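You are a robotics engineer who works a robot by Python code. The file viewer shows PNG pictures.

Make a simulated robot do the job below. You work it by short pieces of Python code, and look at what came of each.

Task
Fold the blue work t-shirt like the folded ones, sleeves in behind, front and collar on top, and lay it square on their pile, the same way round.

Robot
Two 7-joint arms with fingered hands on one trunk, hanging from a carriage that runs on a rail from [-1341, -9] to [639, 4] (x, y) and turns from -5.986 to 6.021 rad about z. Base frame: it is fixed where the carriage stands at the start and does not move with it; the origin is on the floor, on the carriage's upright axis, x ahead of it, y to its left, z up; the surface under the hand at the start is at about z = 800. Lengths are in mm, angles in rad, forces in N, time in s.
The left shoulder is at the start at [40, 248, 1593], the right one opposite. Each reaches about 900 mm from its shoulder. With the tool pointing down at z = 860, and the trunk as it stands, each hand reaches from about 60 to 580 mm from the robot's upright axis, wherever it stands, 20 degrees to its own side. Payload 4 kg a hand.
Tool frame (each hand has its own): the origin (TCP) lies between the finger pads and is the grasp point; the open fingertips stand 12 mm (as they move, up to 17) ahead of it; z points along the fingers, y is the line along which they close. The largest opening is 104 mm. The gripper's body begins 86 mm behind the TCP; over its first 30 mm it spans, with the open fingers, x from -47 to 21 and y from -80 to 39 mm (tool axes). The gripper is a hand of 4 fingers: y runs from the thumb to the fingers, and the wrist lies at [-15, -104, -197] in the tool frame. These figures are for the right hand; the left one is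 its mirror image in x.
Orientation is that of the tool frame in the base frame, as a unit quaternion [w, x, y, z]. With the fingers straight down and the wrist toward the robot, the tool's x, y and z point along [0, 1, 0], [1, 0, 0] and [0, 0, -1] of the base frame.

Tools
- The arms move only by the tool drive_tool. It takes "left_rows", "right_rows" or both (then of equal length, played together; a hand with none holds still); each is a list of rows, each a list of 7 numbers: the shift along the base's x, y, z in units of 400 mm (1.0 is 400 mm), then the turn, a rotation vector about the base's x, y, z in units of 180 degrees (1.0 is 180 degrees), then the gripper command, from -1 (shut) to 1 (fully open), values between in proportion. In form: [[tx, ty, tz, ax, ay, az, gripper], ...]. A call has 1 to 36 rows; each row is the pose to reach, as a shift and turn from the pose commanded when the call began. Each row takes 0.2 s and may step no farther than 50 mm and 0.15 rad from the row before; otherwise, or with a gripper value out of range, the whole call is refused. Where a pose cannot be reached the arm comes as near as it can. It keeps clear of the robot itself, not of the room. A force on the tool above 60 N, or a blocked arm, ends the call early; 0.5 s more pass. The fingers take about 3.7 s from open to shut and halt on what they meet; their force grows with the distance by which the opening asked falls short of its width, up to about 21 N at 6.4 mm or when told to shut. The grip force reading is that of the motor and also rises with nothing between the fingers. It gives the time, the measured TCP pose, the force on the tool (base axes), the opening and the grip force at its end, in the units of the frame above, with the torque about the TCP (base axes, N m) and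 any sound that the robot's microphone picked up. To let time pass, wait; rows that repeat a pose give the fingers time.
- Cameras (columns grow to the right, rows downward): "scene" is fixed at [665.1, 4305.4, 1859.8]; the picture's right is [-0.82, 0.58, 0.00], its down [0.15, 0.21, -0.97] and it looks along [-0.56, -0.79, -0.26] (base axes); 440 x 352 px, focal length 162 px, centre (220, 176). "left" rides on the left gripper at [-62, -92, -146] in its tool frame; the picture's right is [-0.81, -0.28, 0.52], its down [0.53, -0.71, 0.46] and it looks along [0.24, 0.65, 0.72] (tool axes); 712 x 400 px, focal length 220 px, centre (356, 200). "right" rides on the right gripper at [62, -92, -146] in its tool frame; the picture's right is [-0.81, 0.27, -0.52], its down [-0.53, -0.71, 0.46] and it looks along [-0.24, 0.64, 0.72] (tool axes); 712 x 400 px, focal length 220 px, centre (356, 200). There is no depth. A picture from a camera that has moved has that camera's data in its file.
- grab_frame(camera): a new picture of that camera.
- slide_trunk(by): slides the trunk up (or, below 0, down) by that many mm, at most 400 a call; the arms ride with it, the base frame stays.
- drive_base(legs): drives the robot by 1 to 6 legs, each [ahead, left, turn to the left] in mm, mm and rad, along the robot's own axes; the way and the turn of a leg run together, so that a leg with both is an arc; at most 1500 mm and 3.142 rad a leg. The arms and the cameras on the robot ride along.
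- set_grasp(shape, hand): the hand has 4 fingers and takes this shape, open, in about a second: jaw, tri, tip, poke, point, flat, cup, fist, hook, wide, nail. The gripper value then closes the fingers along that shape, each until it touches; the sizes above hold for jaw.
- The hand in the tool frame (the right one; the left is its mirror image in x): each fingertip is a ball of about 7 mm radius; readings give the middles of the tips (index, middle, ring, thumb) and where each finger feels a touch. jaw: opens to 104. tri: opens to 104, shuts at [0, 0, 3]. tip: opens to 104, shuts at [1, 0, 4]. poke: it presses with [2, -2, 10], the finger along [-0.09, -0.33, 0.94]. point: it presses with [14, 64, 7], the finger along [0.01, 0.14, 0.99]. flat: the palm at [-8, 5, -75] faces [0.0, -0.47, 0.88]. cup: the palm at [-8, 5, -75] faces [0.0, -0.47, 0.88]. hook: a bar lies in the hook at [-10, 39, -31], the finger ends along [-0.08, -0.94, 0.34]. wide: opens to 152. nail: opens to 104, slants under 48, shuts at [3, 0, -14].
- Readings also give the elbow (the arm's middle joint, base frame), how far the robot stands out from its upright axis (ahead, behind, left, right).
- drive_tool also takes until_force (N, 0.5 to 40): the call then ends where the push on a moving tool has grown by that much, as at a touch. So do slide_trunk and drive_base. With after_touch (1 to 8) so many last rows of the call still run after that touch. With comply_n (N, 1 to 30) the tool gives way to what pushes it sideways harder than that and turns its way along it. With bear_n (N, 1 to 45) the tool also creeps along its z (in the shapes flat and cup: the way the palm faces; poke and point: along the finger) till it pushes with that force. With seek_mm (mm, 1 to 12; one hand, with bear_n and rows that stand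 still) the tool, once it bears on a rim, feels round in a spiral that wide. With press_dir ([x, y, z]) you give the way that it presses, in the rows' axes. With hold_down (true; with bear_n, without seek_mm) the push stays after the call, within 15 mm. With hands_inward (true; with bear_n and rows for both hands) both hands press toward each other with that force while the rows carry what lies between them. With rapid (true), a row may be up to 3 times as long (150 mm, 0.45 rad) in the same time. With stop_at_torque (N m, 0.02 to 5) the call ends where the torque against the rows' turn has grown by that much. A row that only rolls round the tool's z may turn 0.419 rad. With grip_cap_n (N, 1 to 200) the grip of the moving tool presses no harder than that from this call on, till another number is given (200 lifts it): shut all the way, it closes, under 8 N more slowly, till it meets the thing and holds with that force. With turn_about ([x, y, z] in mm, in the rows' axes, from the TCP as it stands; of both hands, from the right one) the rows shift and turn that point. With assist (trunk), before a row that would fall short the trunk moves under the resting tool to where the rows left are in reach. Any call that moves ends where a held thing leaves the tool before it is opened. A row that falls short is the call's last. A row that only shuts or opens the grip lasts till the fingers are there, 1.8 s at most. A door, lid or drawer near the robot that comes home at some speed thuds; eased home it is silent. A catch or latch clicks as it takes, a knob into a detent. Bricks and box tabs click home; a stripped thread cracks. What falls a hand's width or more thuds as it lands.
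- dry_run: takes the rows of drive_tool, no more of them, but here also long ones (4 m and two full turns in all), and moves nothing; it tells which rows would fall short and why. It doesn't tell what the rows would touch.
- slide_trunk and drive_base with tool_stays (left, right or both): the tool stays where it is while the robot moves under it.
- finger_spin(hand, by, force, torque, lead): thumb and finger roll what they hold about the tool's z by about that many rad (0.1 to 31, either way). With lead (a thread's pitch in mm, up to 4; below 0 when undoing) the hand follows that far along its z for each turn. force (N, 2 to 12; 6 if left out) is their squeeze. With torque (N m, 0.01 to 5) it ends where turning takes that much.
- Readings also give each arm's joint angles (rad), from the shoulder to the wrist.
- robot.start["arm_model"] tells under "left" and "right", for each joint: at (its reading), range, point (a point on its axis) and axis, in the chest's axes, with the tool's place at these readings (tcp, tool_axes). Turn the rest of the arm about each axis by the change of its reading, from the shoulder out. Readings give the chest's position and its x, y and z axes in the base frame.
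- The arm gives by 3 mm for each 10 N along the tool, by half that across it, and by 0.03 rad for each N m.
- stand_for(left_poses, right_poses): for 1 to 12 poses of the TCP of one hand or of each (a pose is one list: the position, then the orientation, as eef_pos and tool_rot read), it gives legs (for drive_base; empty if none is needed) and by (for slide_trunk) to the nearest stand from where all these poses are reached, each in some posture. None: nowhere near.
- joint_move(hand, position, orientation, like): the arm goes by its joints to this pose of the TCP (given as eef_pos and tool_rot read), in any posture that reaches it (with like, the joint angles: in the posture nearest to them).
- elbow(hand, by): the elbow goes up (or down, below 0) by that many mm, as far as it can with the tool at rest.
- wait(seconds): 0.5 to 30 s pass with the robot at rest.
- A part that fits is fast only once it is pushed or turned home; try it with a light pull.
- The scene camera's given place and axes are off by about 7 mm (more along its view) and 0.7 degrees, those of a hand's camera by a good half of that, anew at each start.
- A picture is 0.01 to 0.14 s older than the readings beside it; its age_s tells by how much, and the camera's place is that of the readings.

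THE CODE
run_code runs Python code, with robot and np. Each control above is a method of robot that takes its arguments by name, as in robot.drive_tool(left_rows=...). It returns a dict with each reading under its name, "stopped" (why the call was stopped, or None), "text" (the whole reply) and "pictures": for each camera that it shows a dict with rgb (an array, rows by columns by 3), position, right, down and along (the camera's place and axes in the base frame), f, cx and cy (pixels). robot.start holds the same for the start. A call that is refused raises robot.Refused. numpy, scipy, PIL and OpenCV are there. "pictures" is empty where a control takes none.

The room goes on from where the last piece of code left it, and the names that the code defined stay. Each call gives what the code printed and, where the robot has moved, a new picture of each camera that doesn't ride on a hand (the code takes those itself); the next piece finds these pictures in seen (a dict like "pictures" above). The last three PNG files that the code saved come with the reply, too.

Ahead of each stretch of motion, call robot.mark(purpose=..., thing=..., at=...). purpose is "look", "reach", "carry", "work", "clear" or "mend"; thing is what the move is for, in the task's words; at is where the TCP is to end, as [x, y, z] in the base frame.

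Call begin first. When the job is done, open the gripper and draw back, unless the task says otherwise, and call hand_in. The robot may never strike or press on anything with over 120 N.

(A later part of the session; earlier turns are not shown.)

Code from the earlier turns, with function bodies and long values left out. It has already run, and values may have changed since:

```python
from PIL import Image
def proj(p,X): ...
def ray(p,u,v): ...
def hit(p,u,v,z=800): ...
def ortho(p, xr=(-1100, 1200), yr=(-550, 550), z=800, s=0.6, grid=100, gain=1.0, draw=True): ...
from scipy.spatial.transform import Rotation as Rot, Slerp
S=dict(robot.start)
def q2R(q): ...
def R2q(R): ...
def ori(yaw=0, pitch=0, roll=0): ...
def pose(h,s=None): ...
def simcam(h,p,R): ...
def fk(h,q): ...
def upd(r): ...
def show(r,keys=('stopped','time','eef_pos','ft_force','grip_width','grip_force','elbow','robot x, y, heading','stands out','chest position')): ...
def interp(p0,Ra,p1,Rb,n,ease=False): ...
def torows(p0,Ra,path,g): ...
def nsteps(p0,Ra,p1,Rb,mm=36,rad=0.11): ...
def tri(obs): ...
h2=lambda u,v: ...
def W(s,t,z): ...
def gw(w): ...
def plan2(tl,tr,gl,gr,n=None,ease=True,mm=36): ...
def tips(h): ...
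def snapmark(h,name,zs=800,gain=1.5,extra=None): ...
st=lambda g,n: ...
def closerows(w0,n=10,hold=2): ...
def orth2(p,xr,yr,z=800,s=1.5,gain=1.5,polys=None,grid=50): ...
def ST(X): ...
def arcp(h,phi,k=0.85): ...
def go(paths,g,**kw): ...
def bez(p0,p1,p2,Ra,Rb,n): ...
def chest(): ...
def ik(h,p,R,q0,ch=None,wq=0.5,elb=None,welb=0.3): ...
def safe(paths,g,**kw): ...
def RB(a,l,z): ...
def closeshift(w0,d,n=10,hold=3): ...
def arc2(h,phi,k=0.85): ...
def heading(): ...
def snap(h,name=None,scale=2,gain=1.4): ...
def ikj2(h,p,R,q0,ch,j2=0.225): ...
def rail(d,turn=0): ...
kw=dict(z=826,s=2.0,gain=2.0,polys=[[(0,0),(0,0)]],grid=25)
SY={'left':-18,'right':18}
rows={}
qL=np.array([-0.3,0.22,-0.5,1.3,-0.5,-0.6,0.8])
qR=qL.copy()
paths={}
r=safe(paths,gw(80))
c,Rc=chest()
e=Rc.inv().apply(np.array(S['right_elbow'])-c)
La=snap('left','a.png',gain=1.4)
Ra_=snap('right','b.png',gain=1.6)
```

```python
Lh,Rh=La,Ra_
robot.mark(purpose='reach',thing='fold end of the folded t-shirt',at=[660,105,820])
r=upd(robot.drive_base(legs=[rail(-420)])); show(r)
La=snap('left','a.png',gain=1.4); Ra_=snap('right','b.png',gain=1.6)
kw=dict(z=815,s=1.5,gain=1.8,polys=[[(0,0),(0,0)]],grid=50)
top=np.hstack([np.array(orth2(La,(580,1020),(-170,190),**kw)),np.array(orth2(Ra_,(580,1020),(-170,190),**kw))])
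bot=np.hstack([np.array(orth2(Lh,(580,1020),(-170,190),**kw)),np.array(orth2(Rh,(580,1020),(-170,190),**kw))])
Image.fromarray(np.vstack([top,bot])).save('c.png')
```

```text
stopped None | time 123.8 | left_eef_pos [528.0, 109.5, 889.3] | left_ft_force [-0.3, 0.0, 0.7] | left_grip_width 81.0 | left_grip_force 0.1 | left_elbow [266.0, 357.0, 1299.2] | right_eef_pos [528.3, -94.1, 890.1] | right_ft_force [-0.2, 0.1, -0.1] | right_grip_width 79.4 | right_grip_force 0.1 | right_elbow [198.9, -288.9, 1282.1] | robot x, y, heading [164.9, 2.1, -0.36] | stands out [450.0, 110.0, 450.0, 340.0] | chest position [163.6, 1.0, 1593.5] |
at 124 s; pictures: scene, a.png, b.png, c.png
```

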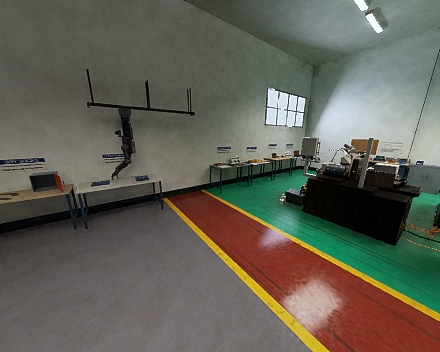

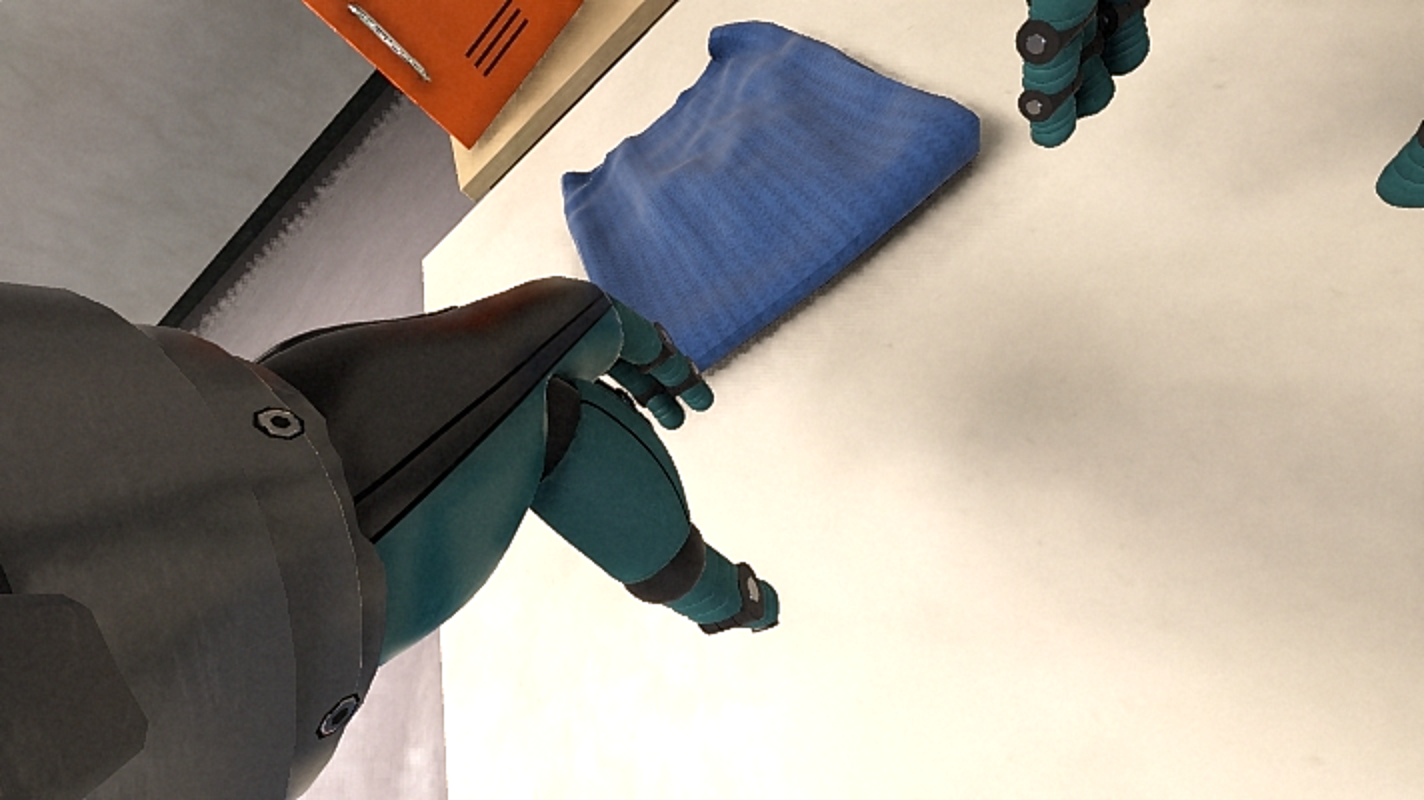

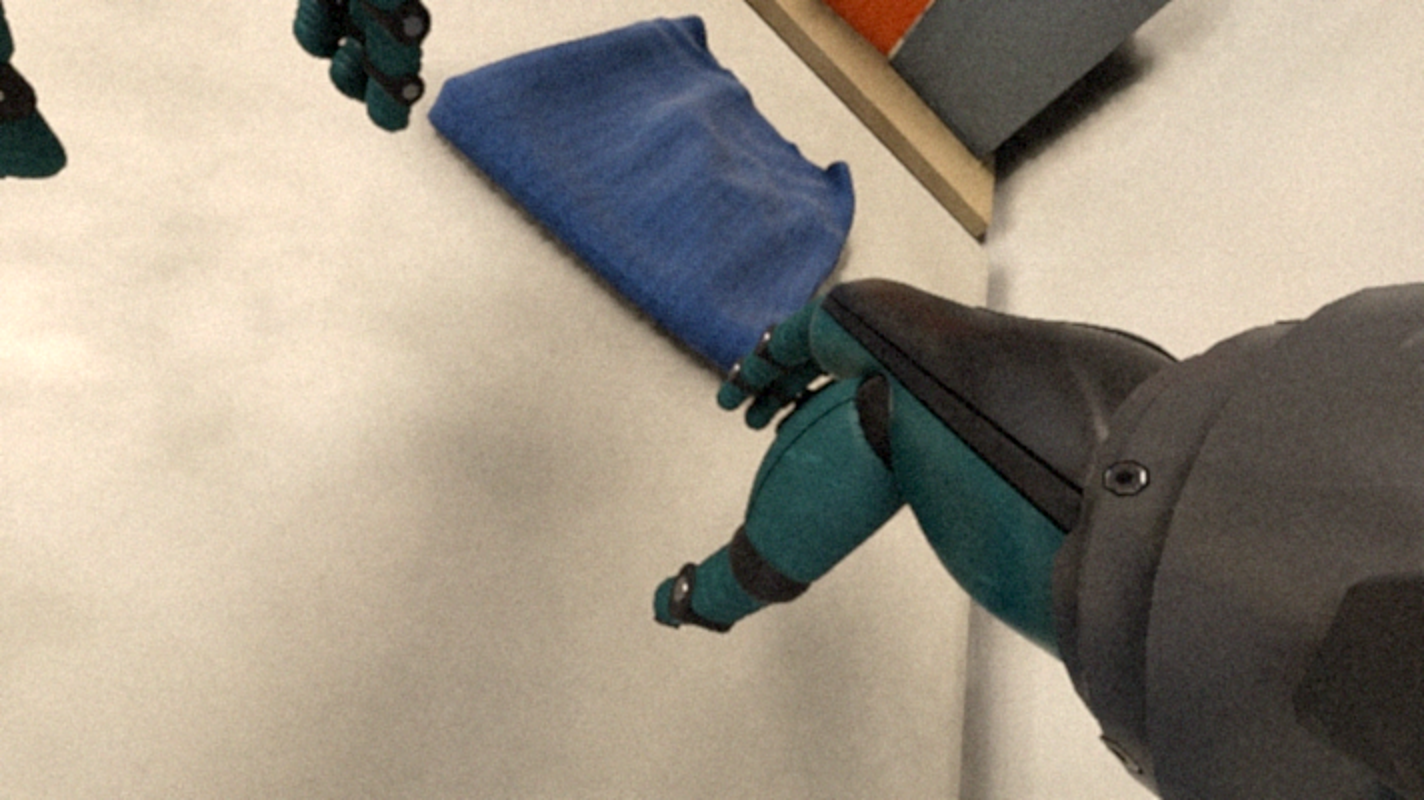

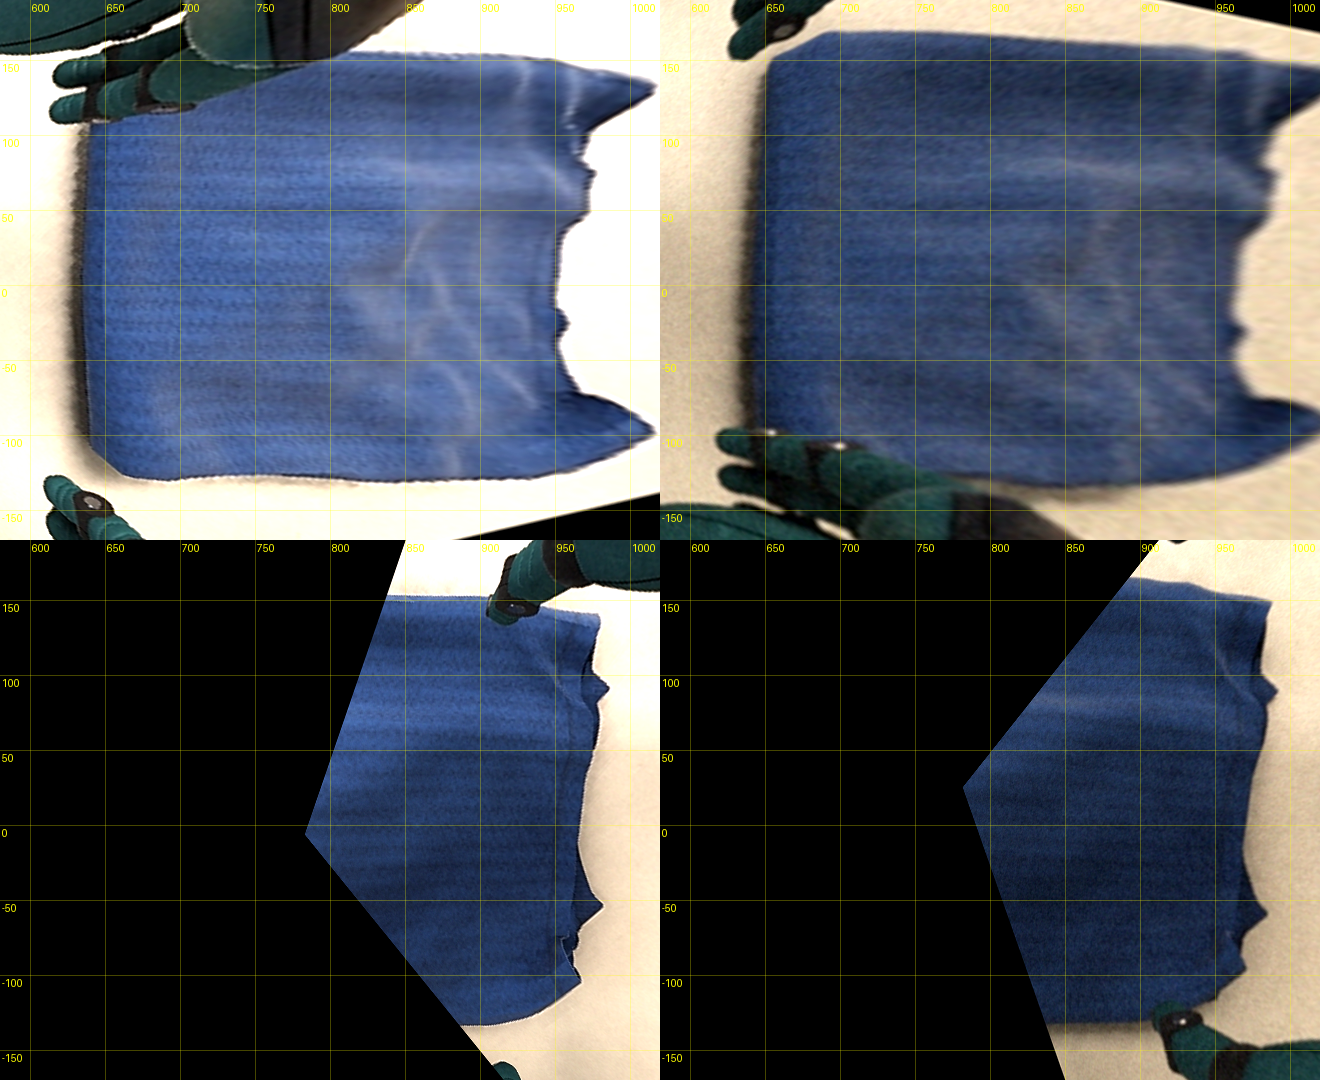

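```python
for hd,xr,tz in((18,164,1320),(18,130,1320),(12,110,1320)):
    Rc=Rot.from_euler('z',hd,degrees=True); dR=Rot.from_euler('z',hd-np.degrees(heading()),degrees=True)
    ch=(np.array([xr,1,1593.]),Rc); c=chest()[0]
    print('heading',hd,xr)
    pp={}
    for h,y in(('left',112),('right',-88)):
        p,R=pose(h); p=dR.apply(p-c)+ch[0]; R=dR*R
        T=np.array([659,y,860+1593-tz],float)
        pp[h]=bez(p,0.5*(p+T)+[55,20,-50],T,R,ori(-2,-8),6)
    q=np.array(S['right_joint angles']); ql=np.array(S['left_joint angles'])
    for (p,R),(pl,Rl) in zip(pp['right'],pp['left']):
        q,e,pts=ikj2('right',p,R,q,ch); ql,el,ptl=ikj2('left',pl,Rl,ql,ch)
        print('  ',p.round(),round(e,1),'elbow',pts[3].round(),q,'| left',round(el,1),ql)
```

```text
heading 18 164
   [540. 128. 910.] 0.0 elbow [ 390. -233. 1287.] [ 0.29  0.22 -1.19  1.21 -0.14 -0.74  0.97] | left 0.0 [-0.33  0.23 -0.37  1.55 -0.36 -0.72  0.86]
   [577.  90. 942.] 0.0 elbow [ 339. -256. 1274.] [ 0.08  0.23 -0.83  1.38 -0.25 -0.79  0.8 ] | left 0.0 [-0.21  0.22 -0.48  1.56 -0.33 -0.78  0.81]
   [611.  43. 986.] 0.0 elbow [ 302. -273. 1272.] [-0.06  0.23 -0.61  1.57 -0.3  -0.87  0.74] | left 0.0 [-0.07  0.22 -0.6   1.58 -0.28 -0.85  0.76]
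   [ 636.   -6. 1038.] 0.0 elbow [ 274. -287. 1273.] [-0.16  0.23 -0.45  1.77 -0.34 -0.96  0.73] | left 0.0 [ 0.08  0.22 -0.73  1.61 -0.21 -0.93  0.72]
   [ 652.  -52. 1090.] 0.0 elbow [ 254. -297. 1277.] [-0.24  0.23 -0.32  1.95 -0.36 -1.06  0.73] | left 0.0 [ 0.24  0.22 -0.86  1.63 -0.13 -1.01  0.71]
   [ 659.  -88. 1133.] 0.0 elbow [ 242. -303. 1279.] [-0.28  0.23 -0.24  2.09 -0.36 -1.14  0.74] | left 0.0 [ 0.39  0.22 -0.98  1.65 -0.05 -1.06  0.73]
heading 18 130
   [510. 128. 910.] 0.0 elbow [ 359. -232. 1288.] [ 0.3   0.22 -1.2   1.2  -0.13 -0.73  0.97] | left 0.0 [-0.32  0.23 -0.38  1.54 -0.36 -0.72  0.86]
   [554.  90. 942.] 0.0 elbow [ 312. -254. 1275.] [ 0.1   0.23 -0.83  1.36 -0.22 -0.79  0.79] | left 0.0 [-0.18  0.22 -0.49  1.54 -0.32 -0.79  0.82]
   [594.  43. 986.] 0.0 elbow [ 281. -269. 1272.] [-0.02  0.23 -0.6   1.54 -0.27 -0.86  0.72] | left 0.0 [-0.01  0.22 -0.63  1.54 -0.26 -0.86  0.78]
   [ 626.   -6. 1038.] 0.0 elbow [ 259. -281. 1273.] [-0.1   0.23 -0.43  1.72 -0.3  -0.96  0.71] | left 0.0 [ 0.18  0.22 -0.79  1.53 -0.17 -0.93  0.77]
   [ 647.  -52. 1090.] 0.0 elbow [ 244. -290. 1274.] [-0.16  0.23 -0.31  1.88 -0.31 -1.05  0.71] | left 0.0 [ 0.38  0.22 -0.95  1.53 -0.06 -0.99  0.78]
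   [ 659.  -88. 1133.] 0.0 elbow [ 237. -295. 1275.] [-0.19  0.23 -0.22  2.   -0.31 -1.14  0.7 ] | left 0.0 [ 0.56  0.22 -1.1   1.52  0.04 -1.02  0.83]
heading 12 110
   [505.  96. 910.] 0.0 elbow [ 336. -249. 1297.] [ 0.39  0.22 -1.32  1.17 -0.08 -0.73  1.05] | left 0.0 [-0.32  0.23 -0.36  1.54 -0.35 -0.72  0.85]
   [549.  64. 942.] 0.0 elbow [ 291. -264. 1281.] [ 0.2   0.23 -0.94  1.3  -0.17 -0.78  0.84] | left 0.0 [-0.18  0.22 -0.45  1.54 -0.31 -0.78  0.8 ]
   [591.  25. 986.] 0.0 elbow [ 266. -274. 1276.] [ 0.1   0.23 -0.71  1.45 -0.22 -0.86  0.75] | left 0.0 [-0.03  0.22 -0.56  1.53 -0.25 -0.85  0.76]
   [ 624.  -17. 1038.] 0.0 elbow [ 249. -281. 1274.] [ 0.03  0.23 -0.54  1.61 -0.25 -0.95  0.72] | left 0.0 [ 0.14  0.22 -0.68  1.54 -0.17 -0.92  0.73]
   [ 647.  -57. 1090.] 0.0 elbow [ 239. -287. 1274.] [-0.01  0.23 -0.42  1.76 -0.26 -1.05  0.7 ] | left 0.0 [ 0.3   0.22 -0.79  1.54 -0.09 -0.99  0.72]
   [ 659.  -88. 1133.] 0.0 elbow [ 234. -290. 1274.] [-0.03  0.23 -0.33  1.87 -0.27 -1.14  0.69] | left 0.0 [ 0.44  0.22 -0.89  1.54 -0.01 -1.03  0.73]
at 124 s; pictures: none, as the robot has not moved
```

```python
r=upd(robot.drive_base(legs=[rail(-76,np.radians(15)-heading())])); show(r); print(np.degrees(heading()))
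pp={}
for h,y in(('left',112),('right',-88)):
    p,R=pose(h); T=np.array([655,y,1130],float)
    pp[h]=bez(p,0.5*(p+T)+[60,20,-55],T,R,ori(-2,-8),12)
q=np.array(S['right_joint angles']); worst=0
for p,R in pp['right']:
    q,e,pts=ikj2('right',p,R,q,chest()); worst=min(worst,pts[3,1])
print('worst elbow y',worst)
if worst>-294:
    r=safe(pp,gw(50))
    if r:
        La=snap('left','a.png',gain=1.4); Ra_=snap('right','b.png',gain=1.6)
        Image.fromarray(np.hstack([np.array(orth2(La,(580,1020),(-170,190),**kw)),np.array(orth2(Ra_,(580,1020),(-170,190),**kw))])).save('c.png')
```

```text
stopped None | time 126.2 | left_eef_pos [325.1, 302.5, 889.4] | left_ft_force [-0.1, 0.2, 0.6] | left_grip_width 81.0 | left_grip_force 0.0 | left_elbow [-32.0, 350.1, 1298.8] | right_eef_pos [444.6, 137.3, 890.2] | right_ft_force [-0.1, -0.1, 0.1] | right_grip_width 79.4 | right_grip_force 0.0 | right_elbow [290.9, -213.2, 1282.1] | robot x, y, heading [96.5, -0.4, 0.261] | stands out [450.0, 110.0, 450.0, 340.0] | chest position [93.2, 1.2, 1593.6] | 
15.093810331231346
worst elbow y -286.56467305527633
stopped stopped in row 10 (right hand): the arm was blocked (forearm on something outside); the commanded pose is now the measured one | time 128.5 | left_eef_pos [575.0, 180.7, 1030.9] | left_ft_force [0.5, -0.3, 1.2] | left_grip_width 49.6 | left_grip_force 0.1 | left_joint angles [0.201, 0.202, -0.744, 1.461, -0.169, -0.899, 0.763] | left_elbow [138.7, 316.9, 1282.9] | right_eef_pos [610.6, -2.8, 1028.9] | right_ft_force [0.4, -0.4, -0.1] | right_grip_width 49.3 | right_grip_force 0.1 | right_joint angles [0.215, 0.464, -0.841, 1.595, -0.136, -0.976, 1.042] | right_elbow [310.0, -326.9, 1304.0] | stands out [580.0, 90.0, 370.0, 460.0] | chest position [92.5, 2.2, 1593.5] |
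at 129 s; pictures: scene, a.png, b.png, c.png
```

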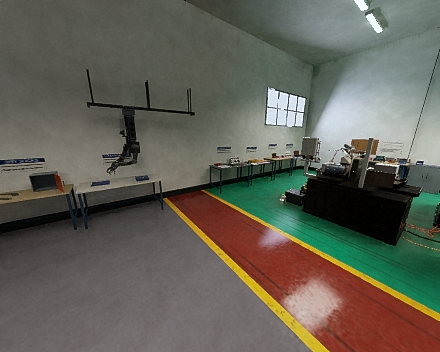

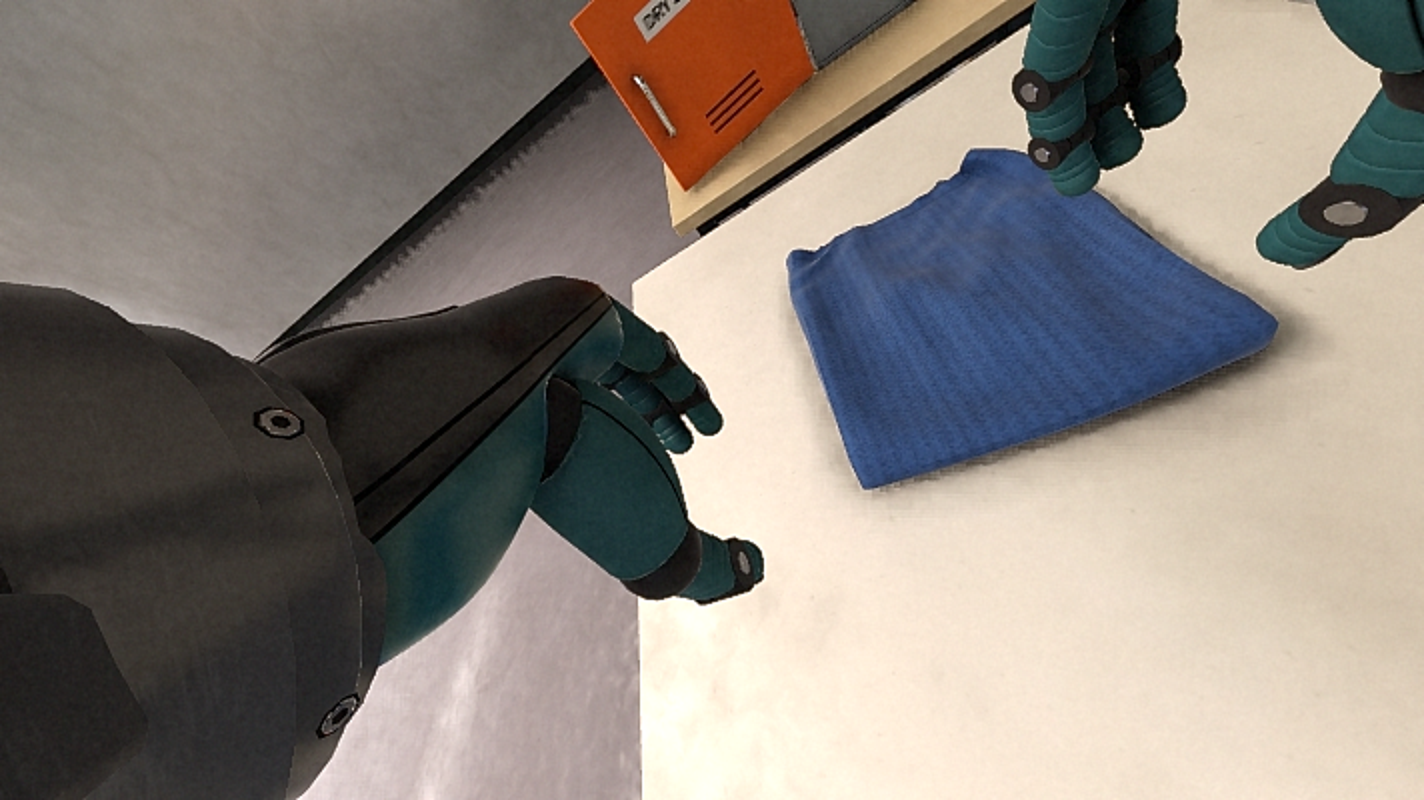

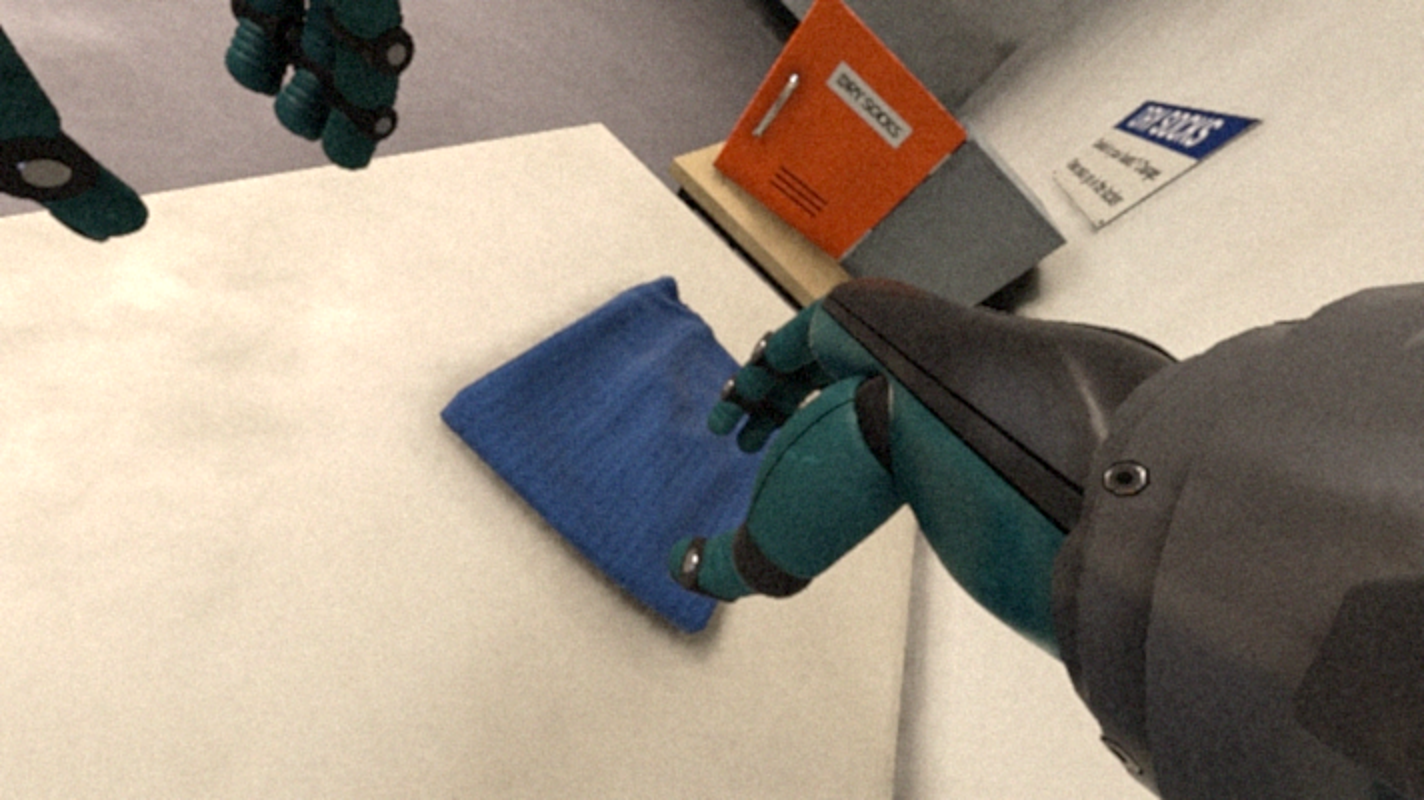

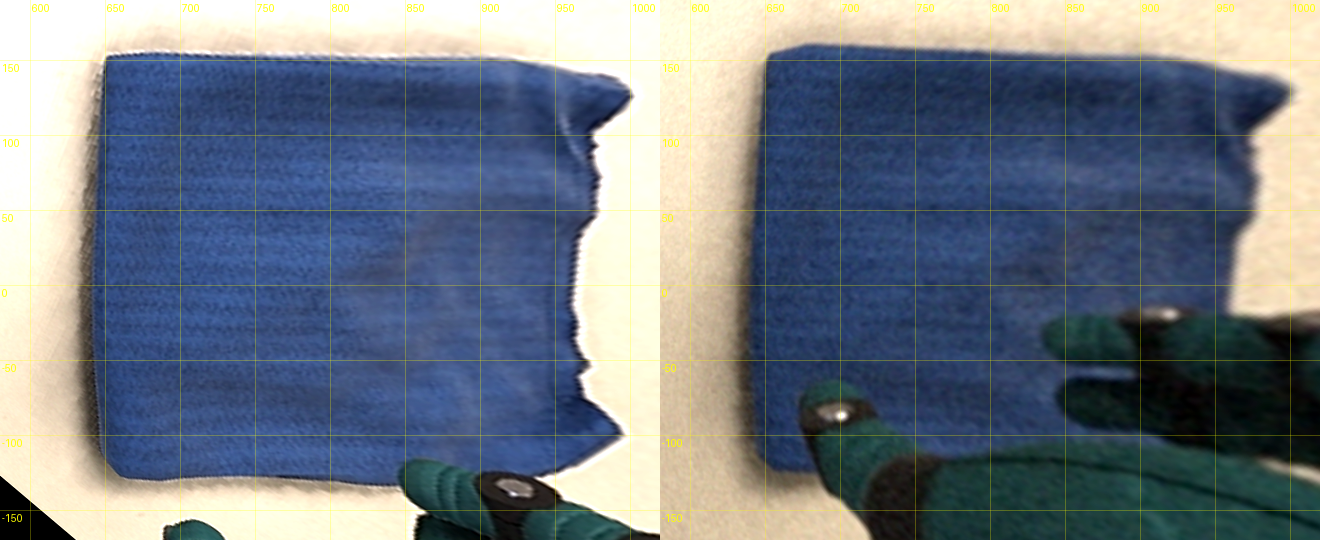

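```python
print(r['text'])
robot.mark(purpose='mend',thing='right elbow off the wall',at=pose('right')[0].tolist())
r=upd(robot.elbow(hand='right',by=-40)); print(r['text'])
```

```text
time: 128.5
left_eef_pos: [575.0, 180.7, 1030.9]
left_tool_rot: [0.028, 0.653, 0.756, 0.019]
left_ft_force: [0.5, -0.3, 1.2]
left_torque: [0.06, 0.09, 0.03]
left_grip_width: 49.6
left_grip_force: 0.1
left_shape: jaw
left_fingertips: [[-5.9, 32.0, 4.0], [10.5, 32.2, 4.2], [28.2, 32.7, -0.9], [-0.5, -32.9, 2.5]]
left_joint angles: [0.201, 0.202, -0.744, 1.461, -0.169, -0.899, 0.763]
left_elbow: [138.7, 316.9, 1282.9]
right_eef_pos: [610.6, -2.8, 1028.9]
right_tool_rot: [0.022, 0.628, 0.778, 0.02]
right_ft_force: [0.4, -0.4, -0.1]
right_torque: [0.05, 0.04, 0.04]
right_grip_width: 49.3
right_grip_force: 0.1
right_shape: jaw
right_fingertips: [[5.8, 32.3, 4.0], [-10.7, 32.0, 3.4], [-28.0, 33.3, 1.0], [0.1, -32.8, 2.8]]
right_joint angles: [0.215, 0.464, -0.841, 1.595, -0.136, -0.976, 1.042]
right_elbow: [310.0, -326.9, 1304.0]
left joints allow a turn about the tool's z of: [2.269, -0.873]
right joints allow a turn about the tool's z of: [2.793, -1.047]
the right forearm leant on something, up to 24 N
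trunk travel left (down, up): [-716.0, 47.0]
robot x, y, heading: [96.2, -0.4, 0.261]
stands out: [580.0, 90.0, 370.0, 460.0]
chest position: [92.5, 2.2, 1593.5]
chest axes: [[0.9654, 0.2608, -0.0004], [-0.2608, 0.9654, 0.0017], [0.0008, -0.0016, 1.0]]
stops so far: 1
stopped in row 10 (right hand): the arm was blocked (forearm on something outside); the commanded pose is now the measured one
time: 129.8
left_eef_pos: [575.5, 180.3, 1029.9]
left_tool_rot: [0.027, 0.652, 0.758, 0.018]
left_ft_force: [0.0, -0.6, 0.0]
left_torque: [0.09, -0.02, 0.05]
left_grip_width: 49.6
left_grip_force: 0.1
left_shape: jaw
left_fingertips: [[-5.9, 32.0, 4.0], [10.5, 32.2, 4.2], [28.2, 32.7, -0.9], [-0.5, -32.9, 2.5]]
left_joint angles: [0.199, 0.204, -0.742, 1.463, -0.169, -0.902, 0.763]
left_elbow: [138.0, 318.0, 1281.9]
right_eef_pos: [613.4, -5.2, 1029.2]
right_tool_rot: [0.023, 0.627, 0.778, 0.021]
right_ft_force: [-0.2, -0.1, 0.1]
right_torque: [0.01, -0.01, -0.01]
right_grip_width: 49.3
right_grip_force: 0.0
right_shape: jaw
right_fingertips: [[5.8, 32.3, 4.0], [-10.7, 32.0, 3.4], [-28.0, 33.3, 1.0], [0.1, -32.8, 2.8]]
right_joint angles: [-0.031, 0.119, -0.379, 1.592, -0.267, -0.894, 0.564]
right_elbow: [221.1, -250.0, 1269.0]
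the right forearm leant on something, up to 17 N
trunk travel left (down, up): [-716.0, 47.0]
robot x, y, heading: [96.4, -0.4, 0.261]
stands out: [580.0, 90.0, 370.0, 340.0]
chest position: [93.3, 1.0, 1593.2]
chest axes: [[0.9654, 0.2607, 0.0001], [-0.2607, 0.9654, -0.0002], [-0.0001, 0.0001, 1.0]]
stops so far: 1
at 130 s; pictures: scene
```

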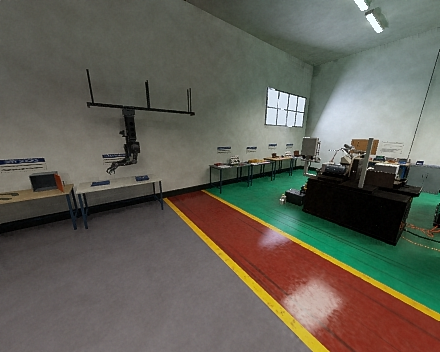

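```python
def simpath(h,path,q,ch,w=None):
    out=[]
    for p,R in path:
        q,e,pts=ik(h,p,R,np.array(q),ch,wq=1.0 if w is None else w)
        out.append((q,e,ch[0]+ch[1].apply(pts)))
    return out
o=simpath('right',pp['right'][:9],[0.26,0.117,-1.162,1.082,-0.122,-0.67,0.829],chest())
for (q,e,pts),(p,R) in zip(o,pp['right']): print(p.round(),q,pts[3].round())
print('next move, min-norm model')
for z in(1030,1070,1110):
    p,R=pose('right'); path=interp(p,R,np.array([655,-88,z]),ori(-2,-8),5)
    q,e,pts=simpath('right',path,S['right_joint angles'],chest())[-1]; print(z,q,pts[3].round(), ikj2('right',*path[-1],q,chest())[2][3].round())
    p,R=pose('left'); path=interp(p,R,np.array([657,112,z]),ori(-2,-8),5)
    q,e,pts=simpath('left',path,S['left_joint angles'],chest())[-1]; print('   left',q,e)
```

```text
[463. 126. 898.] [ 0.26  0.15 -1.14  1.12 -0.13 -0.69  0.85] [ 295. -223. 1282.]
[485. 113. 909.] [ 0.26  0.19 -1.1   1.17 -0.14 -0.71  0.87] [ 299. -235. 1284.]
[509.  96. 923.] [ 0.26  0.23 -1.07  1.23 -0.14 -0.74  0.9 ] [ 302. -249. 1286.]
[534.  77. 940.] [ 0.25  0.28 -1.02  1.29 -0.15 -0.78  0.93] [ 306. -264. 1288.]
[558.  57. 960.] [ 0.25  0.32 -0.98  1.37 -0.15 -0.83  0.96] [ 308. -280. 1291.]
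[580.  35. 983.] [ 0.24  0.37 -0.93  1.45 -0.15 -0.88  0.99] [ 310. -297. 1295.]
[ 600.   12. 1008.] [ 0.23  0.42 -0.88  1.53 -0.15 -0.93  1.02] [ 310. -313. 1300.]
[ 616.  -11. 1034.] [ 0.21  0.47 -0.83  1.61 -0.14 -0.99  1.05] [ 311. -329. 1305.]
[ 630.  -33. 1061.] [ 0.2   0.52 -0.79  1.69 -0.14 -1.05  1.08] [ 311. -344. 1311.]
next move, min-norm model
1030 [-0.06  0.13 -0.22  1.58 -0.38 -0.84  0.73] [ 215. -259. 1269.] [ 230. -284. 1274.]
   left [ 0.42  0.01 -0.83  1.09 -0.15 -0.7   0.67] 0.0009769782500741934
1070 [-0.07  0.14 -0.22  1.71 -0.34 -0.95  0.68] [ 213. -265. 1270.] [ 226. -286. 1274.]
   left [ 0.41  0.05 -0.82  1.24 -0.1  -0.82  0.63] 0.0006198834018890072
1110 [-0.07  0.15 -0.22  1.82 -0.3  -1.05  0.64] [ 215. -268. 1270.] [ 226. -287. 1274.]
   left [ 0.42  0.07 -0.81  1.37 -0.06 -0.93  0.6 ] 0.0004855611794192912
at 130 s; pictures: none, as the robot has not moved
```

```python
def check(paths,lim=-292):
    ok=True
    for h in paths:
        o=simpath(h,paths[h],S[h+'_joint angles'],chest())
        wy=min(x[2][3,1] for x in o); print(h,'worst elbow y',round(wy),'err',round(max(x[1] for x in o),1),'end',o[-1][0])
        ok&=wy>lim
    return ok
robot.mark(purpose='reach',thing='fold end of the folded t-shirt',at=[667,112,816])
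pp={}
for h,T in(('left',[666,112,1090]),('right',[661,-86,1090])):
    p,R=pose(h); pp[h]=interp(p,R,np.array(T,float),ori(-1,-8),6,True)
if check(pp):
    r=safe(pp,gw(50))
    if r and not r['stopped'] and S['right_elbow'][1]>-295:
        r=upd(robot.slide_trunk(by=-232)); show(r)
        La=snapmark('left','a.png',zs=807); Ra_=snapmark('right','b.png',zs=807)
        print(tips('left').round(),tips('right').round())
        kw=dict(z=812,s=2.2,gain=1.8,polys=[[(0,0),(0,0)]],grid=25)
        Image.fromarray(np.hstack([np.array(orth2(La,(580,780),(-170,190),**kw)),np.array(orth2(Ra_,(580,780),(-170,190),**kw))])).save('c.png')
```

```text
left worst elbow y 283 err 0.0 end [ 0.43  0.04 -0.81  1.27 -0.09 -0.87  0.63]
right worst elbow y -267 err 0.0 end [-0.05  0.16 -0.22  1.75 -0.3  -0.99  0.64]
stopped None | time 131.5 | left_eef_pos [665.8, 112.8, 1090.0] | left_ft_force [0.3, -0.9, -0.5] | left_grip_width 49.6 | left_grip_force 0.2 | left_joint angles [0.429, 0.035, -0.799, 1.264, -0.096, -0.869, 0.62] | left_elbow [219.0, 280.9, 1307.1] | right_eef_pos [660.4, -86.1, 1090.2] | right_ft_force [-0.4, 0.1, 0.2] | right_grip_width 49.3 | right_grip_force 0.0 | right_joint angles [-0.035, 0.234, -0.29, 1.747, -0.283, -1.014, 0.738] | right_elbow [230.8, -287.2, 1274.9] | stands out [650.0, 90.0, 320.0, 380.0] | chest position [92.9, 1.3, 1593.8] | 
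stopped None | time 134.9 | left_eef_pos [665.8, 112.4, 858.6] | left_ft_force [0.1, -0.6, 0.2] | left_grip_width 49.6 | left_grip_force 0.0 | left_elbow [219.9, 283.9, 1075.9] | right_eef_pos [660.8, -85.6, 858.7] | right_ft_force [-0.1, 0.0, 0.1] | right_grip_width 49.3 | right_grip_force 0.2 | right_elbow [233.0, -289.9, 1043.9] | robot x, y, heading [96.4, -0.4, 0.261] | stands out [650.0, 90.0, 320.0, 390.0] | chest position [93.2, 1.1, 1361.9] | 
[[698. 106. 859.]
 [698. 122. 859.]
 [698. 140. 864.]
 [634. 112. 852.]] [[ 693.  -81.  859.]
 [ 693.  -97.  860.]
 [ 693. -114.  862.]
 [ 629.  -85.  851.]]
at 135 s; pictures: scene, a.png, b.png, c.png
```

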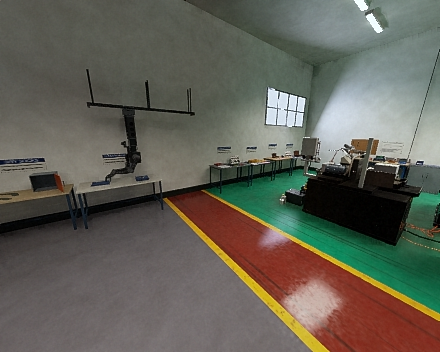

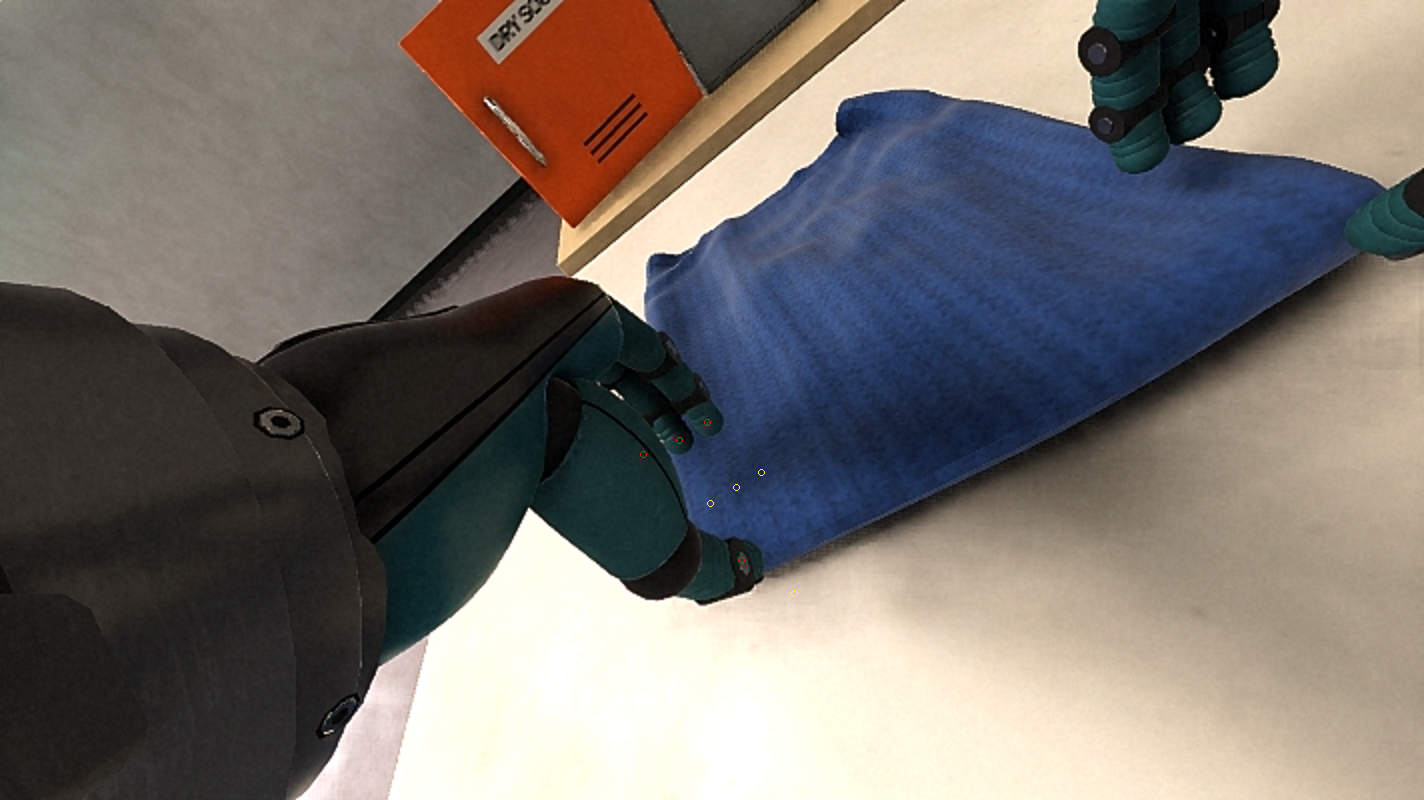

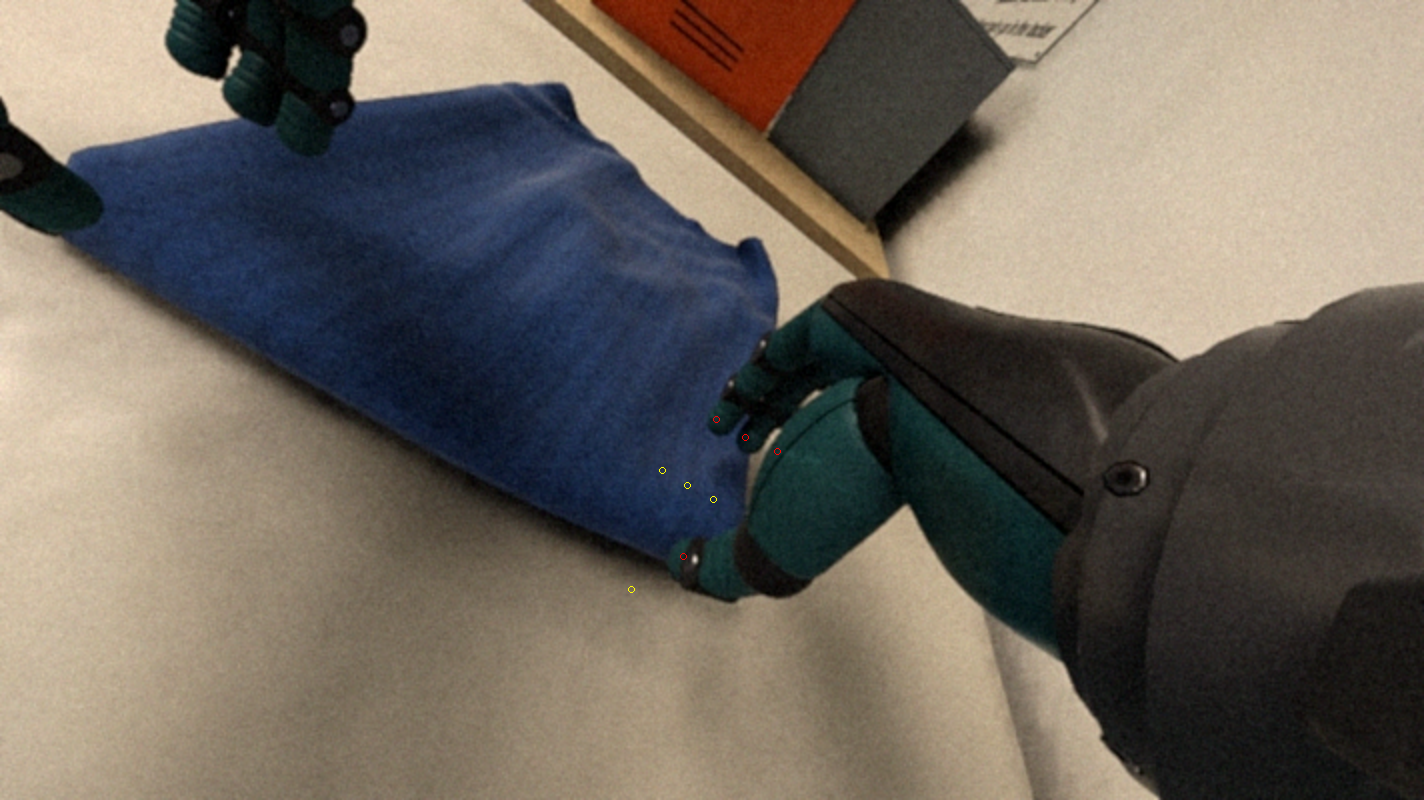

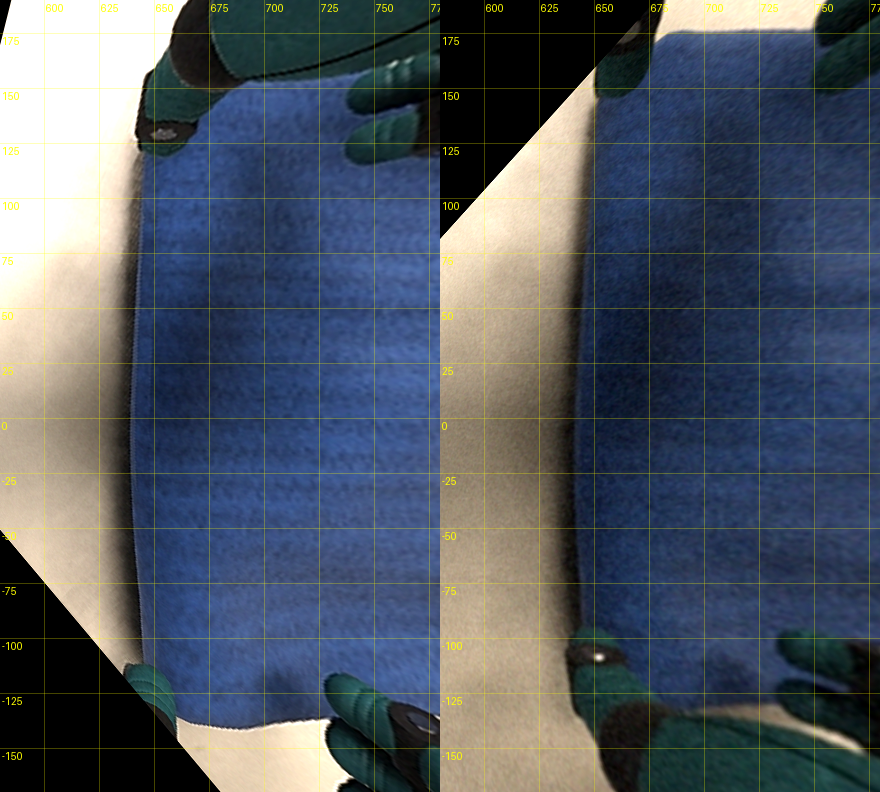

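```python
pp={}
for h,T in(('left',[666,112,819]),('right',[661,-86,821])):
    p,R=pose(h); pp[h]=interp(p,R,np.array(T,float),ori(-1,-8),4,True)
if check(pp,-300):
    r=safe(pp,gw(50))
    r=upd(robot.drive_tool(left_rows=st(gw(50),6),right_rows=st(gw(50),6),bear_n=7)); show(r)
    print(tips('left').round(),tips('right').round())
    La=snap('left','a.png',gain=1.4); Ra_=snap('right','b.png',gain=1.6)
```

```text
left worst elbow y 274 err 0.0 end [ 0.44  0.01 -0.82  1.13 -0.13 -0.75  0.67]
right worst elbow y -289 err 0.0 end [-0.03  0.23 -0.31  1.64 -0.31 -0.92  0.78]
stopped None | time 136.1 | left_eef_pos [666.1, 112.2, 819.2] | left_ft_force [-0.1, -0.7, 0.2] | left_grip_width 49.6 | left_grip_force 0.1 | left_joint angles [0.433, 0.009, -0.819, 1.129, -0.141, -0.752, 0.663] | left_elbow [222.1, 272.9, 1076.0] | right_eef_pos [660.7, -86.5, 821.3] | right_ft_force [-0.3, 0.0, 0.6] | right_grip_width 49.3 | right_grip_force 0.0 | right_joint angles [-0.031, 0.227, -0.304, 1.639, -0.314, -0.915, 0.78] | right_elbow [232.1, -285.1, 1043.0] | stands out [650.0, 90.0, 320.0, 380.0] | chest position [93.2, 1.1, 1361.9] | 
stopped None | time 137.9 | left_eef_pos [667.7, 111.3, 814.8] | left_ft_force [-2.0, -0.7, 6.0] | left_grip_width 50.2 | left_grip_force 0.1 | left_elbow [225.0, 271.0, 1076.9] | right_eef_pos [662.5, -85.9, 817.5] | right_ft_force [-1.7, -0.9, 6.9] | right_grip_width 50.2 | right_grip_force 0.1 | right_elbow [233.1, -283.0, 1043.2] | robot x, y, heading [96.4, -0.4, 0.261] | stands out [650.0, 90.0, 320.0, 380.0] | chest position [93.3, 1.0, 1361.9] | 
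[[700. 105. 815.]
 [701. 123. 815.]
 [701. 139. 820.]
 [635. 112. 808.]] [[ 695.  -80.  817.]
 [ 694.  -97.  819.]
 [ 695. -114.  821.]
 [ 629.  -86.  810.]]
at 138 s; pictures: scene, a.png, b.png
```

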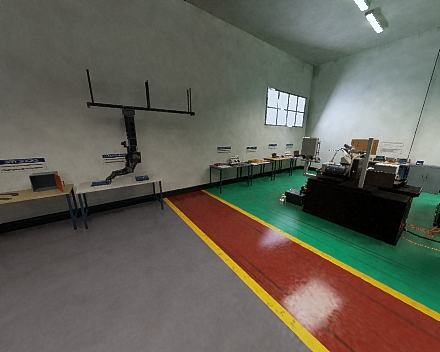

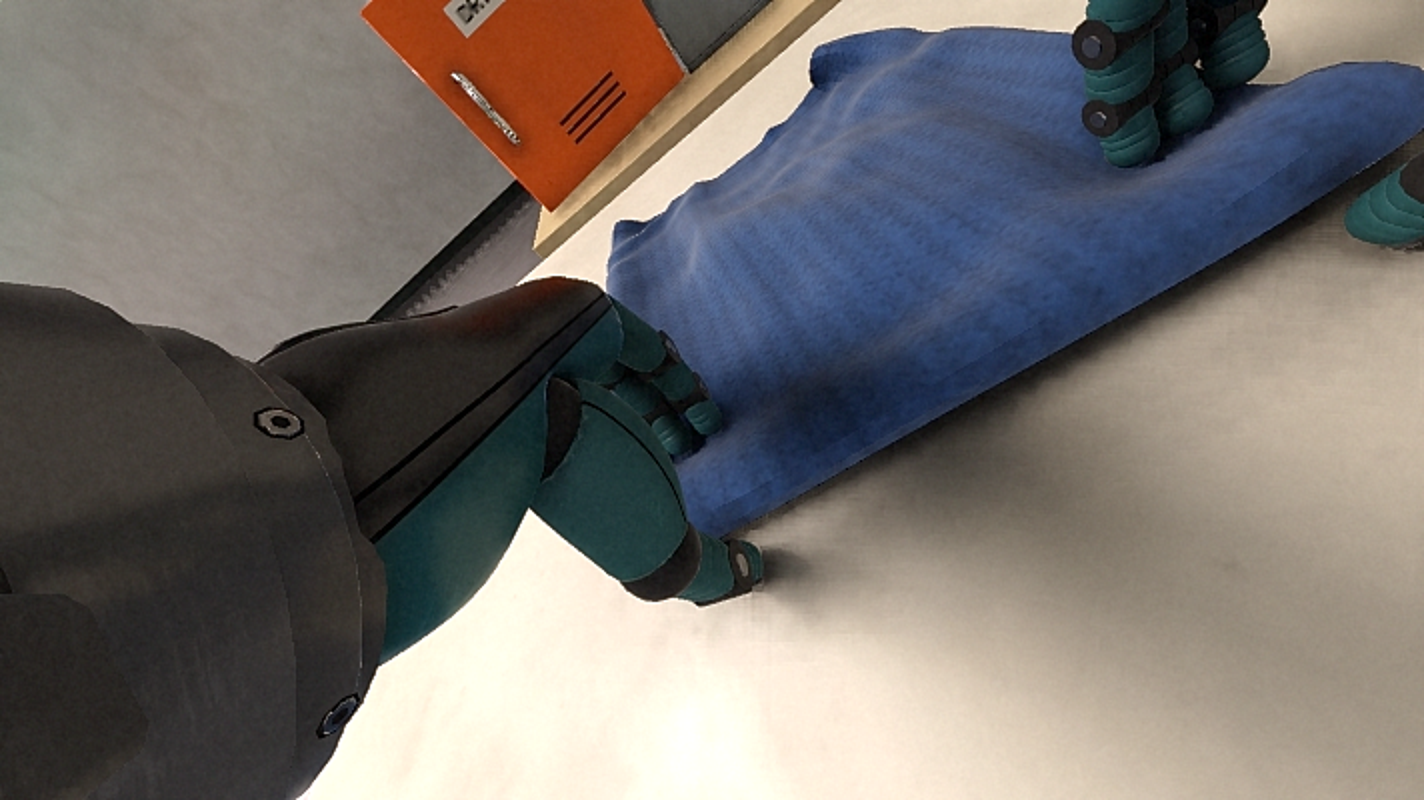

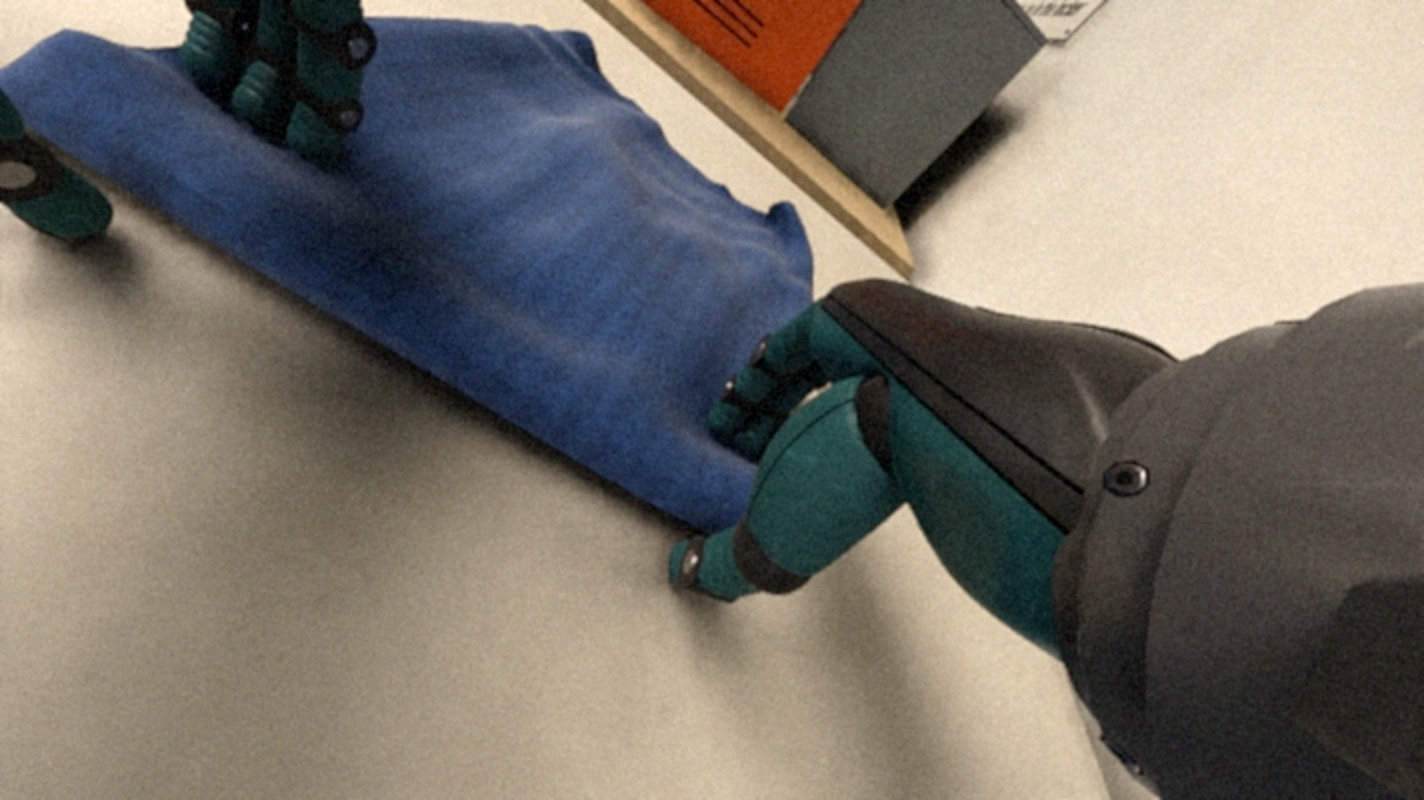

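```python
r=upd(robot.drive_tool(left_rows=closeshift(50,[15,0,0],n=13),right_rows=closeshift(50,[17,0,0],n=13),bear_n=7)); show(r)
print(S['left_fingertips'],S['right_fingertips'])
La=snap('left','a.png',gain=1.4); Ra_=snap('right','b.png',gain=1.6)
```

```text
stopped None | time 141.6 | left_eef_pos [684.5, 111.4, 815.0] | left_ft_force [-0.7, -0.9, 6.5] | left_grip_width 12.2 | left_grip_force 21.8 | left_elbow [238.1, 264.1, 1085.1] | right_eef_pos [680.6, -85.1, 817.4] | right_ft_force [-1.2, 0.8, 7.2] | right_grip_width 9.9 | right_grip_force 20.6 | right_elbow [247.1, -278.1, 1044.0] | robot x, y, heading [96.4, -0.4, 0.261] | stands out [650.0, 90.0, 320.0, 380.0] | chest position [93.6, 1.2, 1361.7] | 
[[-7.0, 12.9, 4.0], [10.8, 13.6, 2.1], [28.1, 11.6, 0.8], [-1.7, -4.9, 0.4]] [[7.6, 11.2, 3.1], [-11.1, 13.4, 3.4], [-28.3, 10.4, 0.2], [1.1, -8.2, 1.1]]
at 143 s; pictures: scene, a.png, b.png
```

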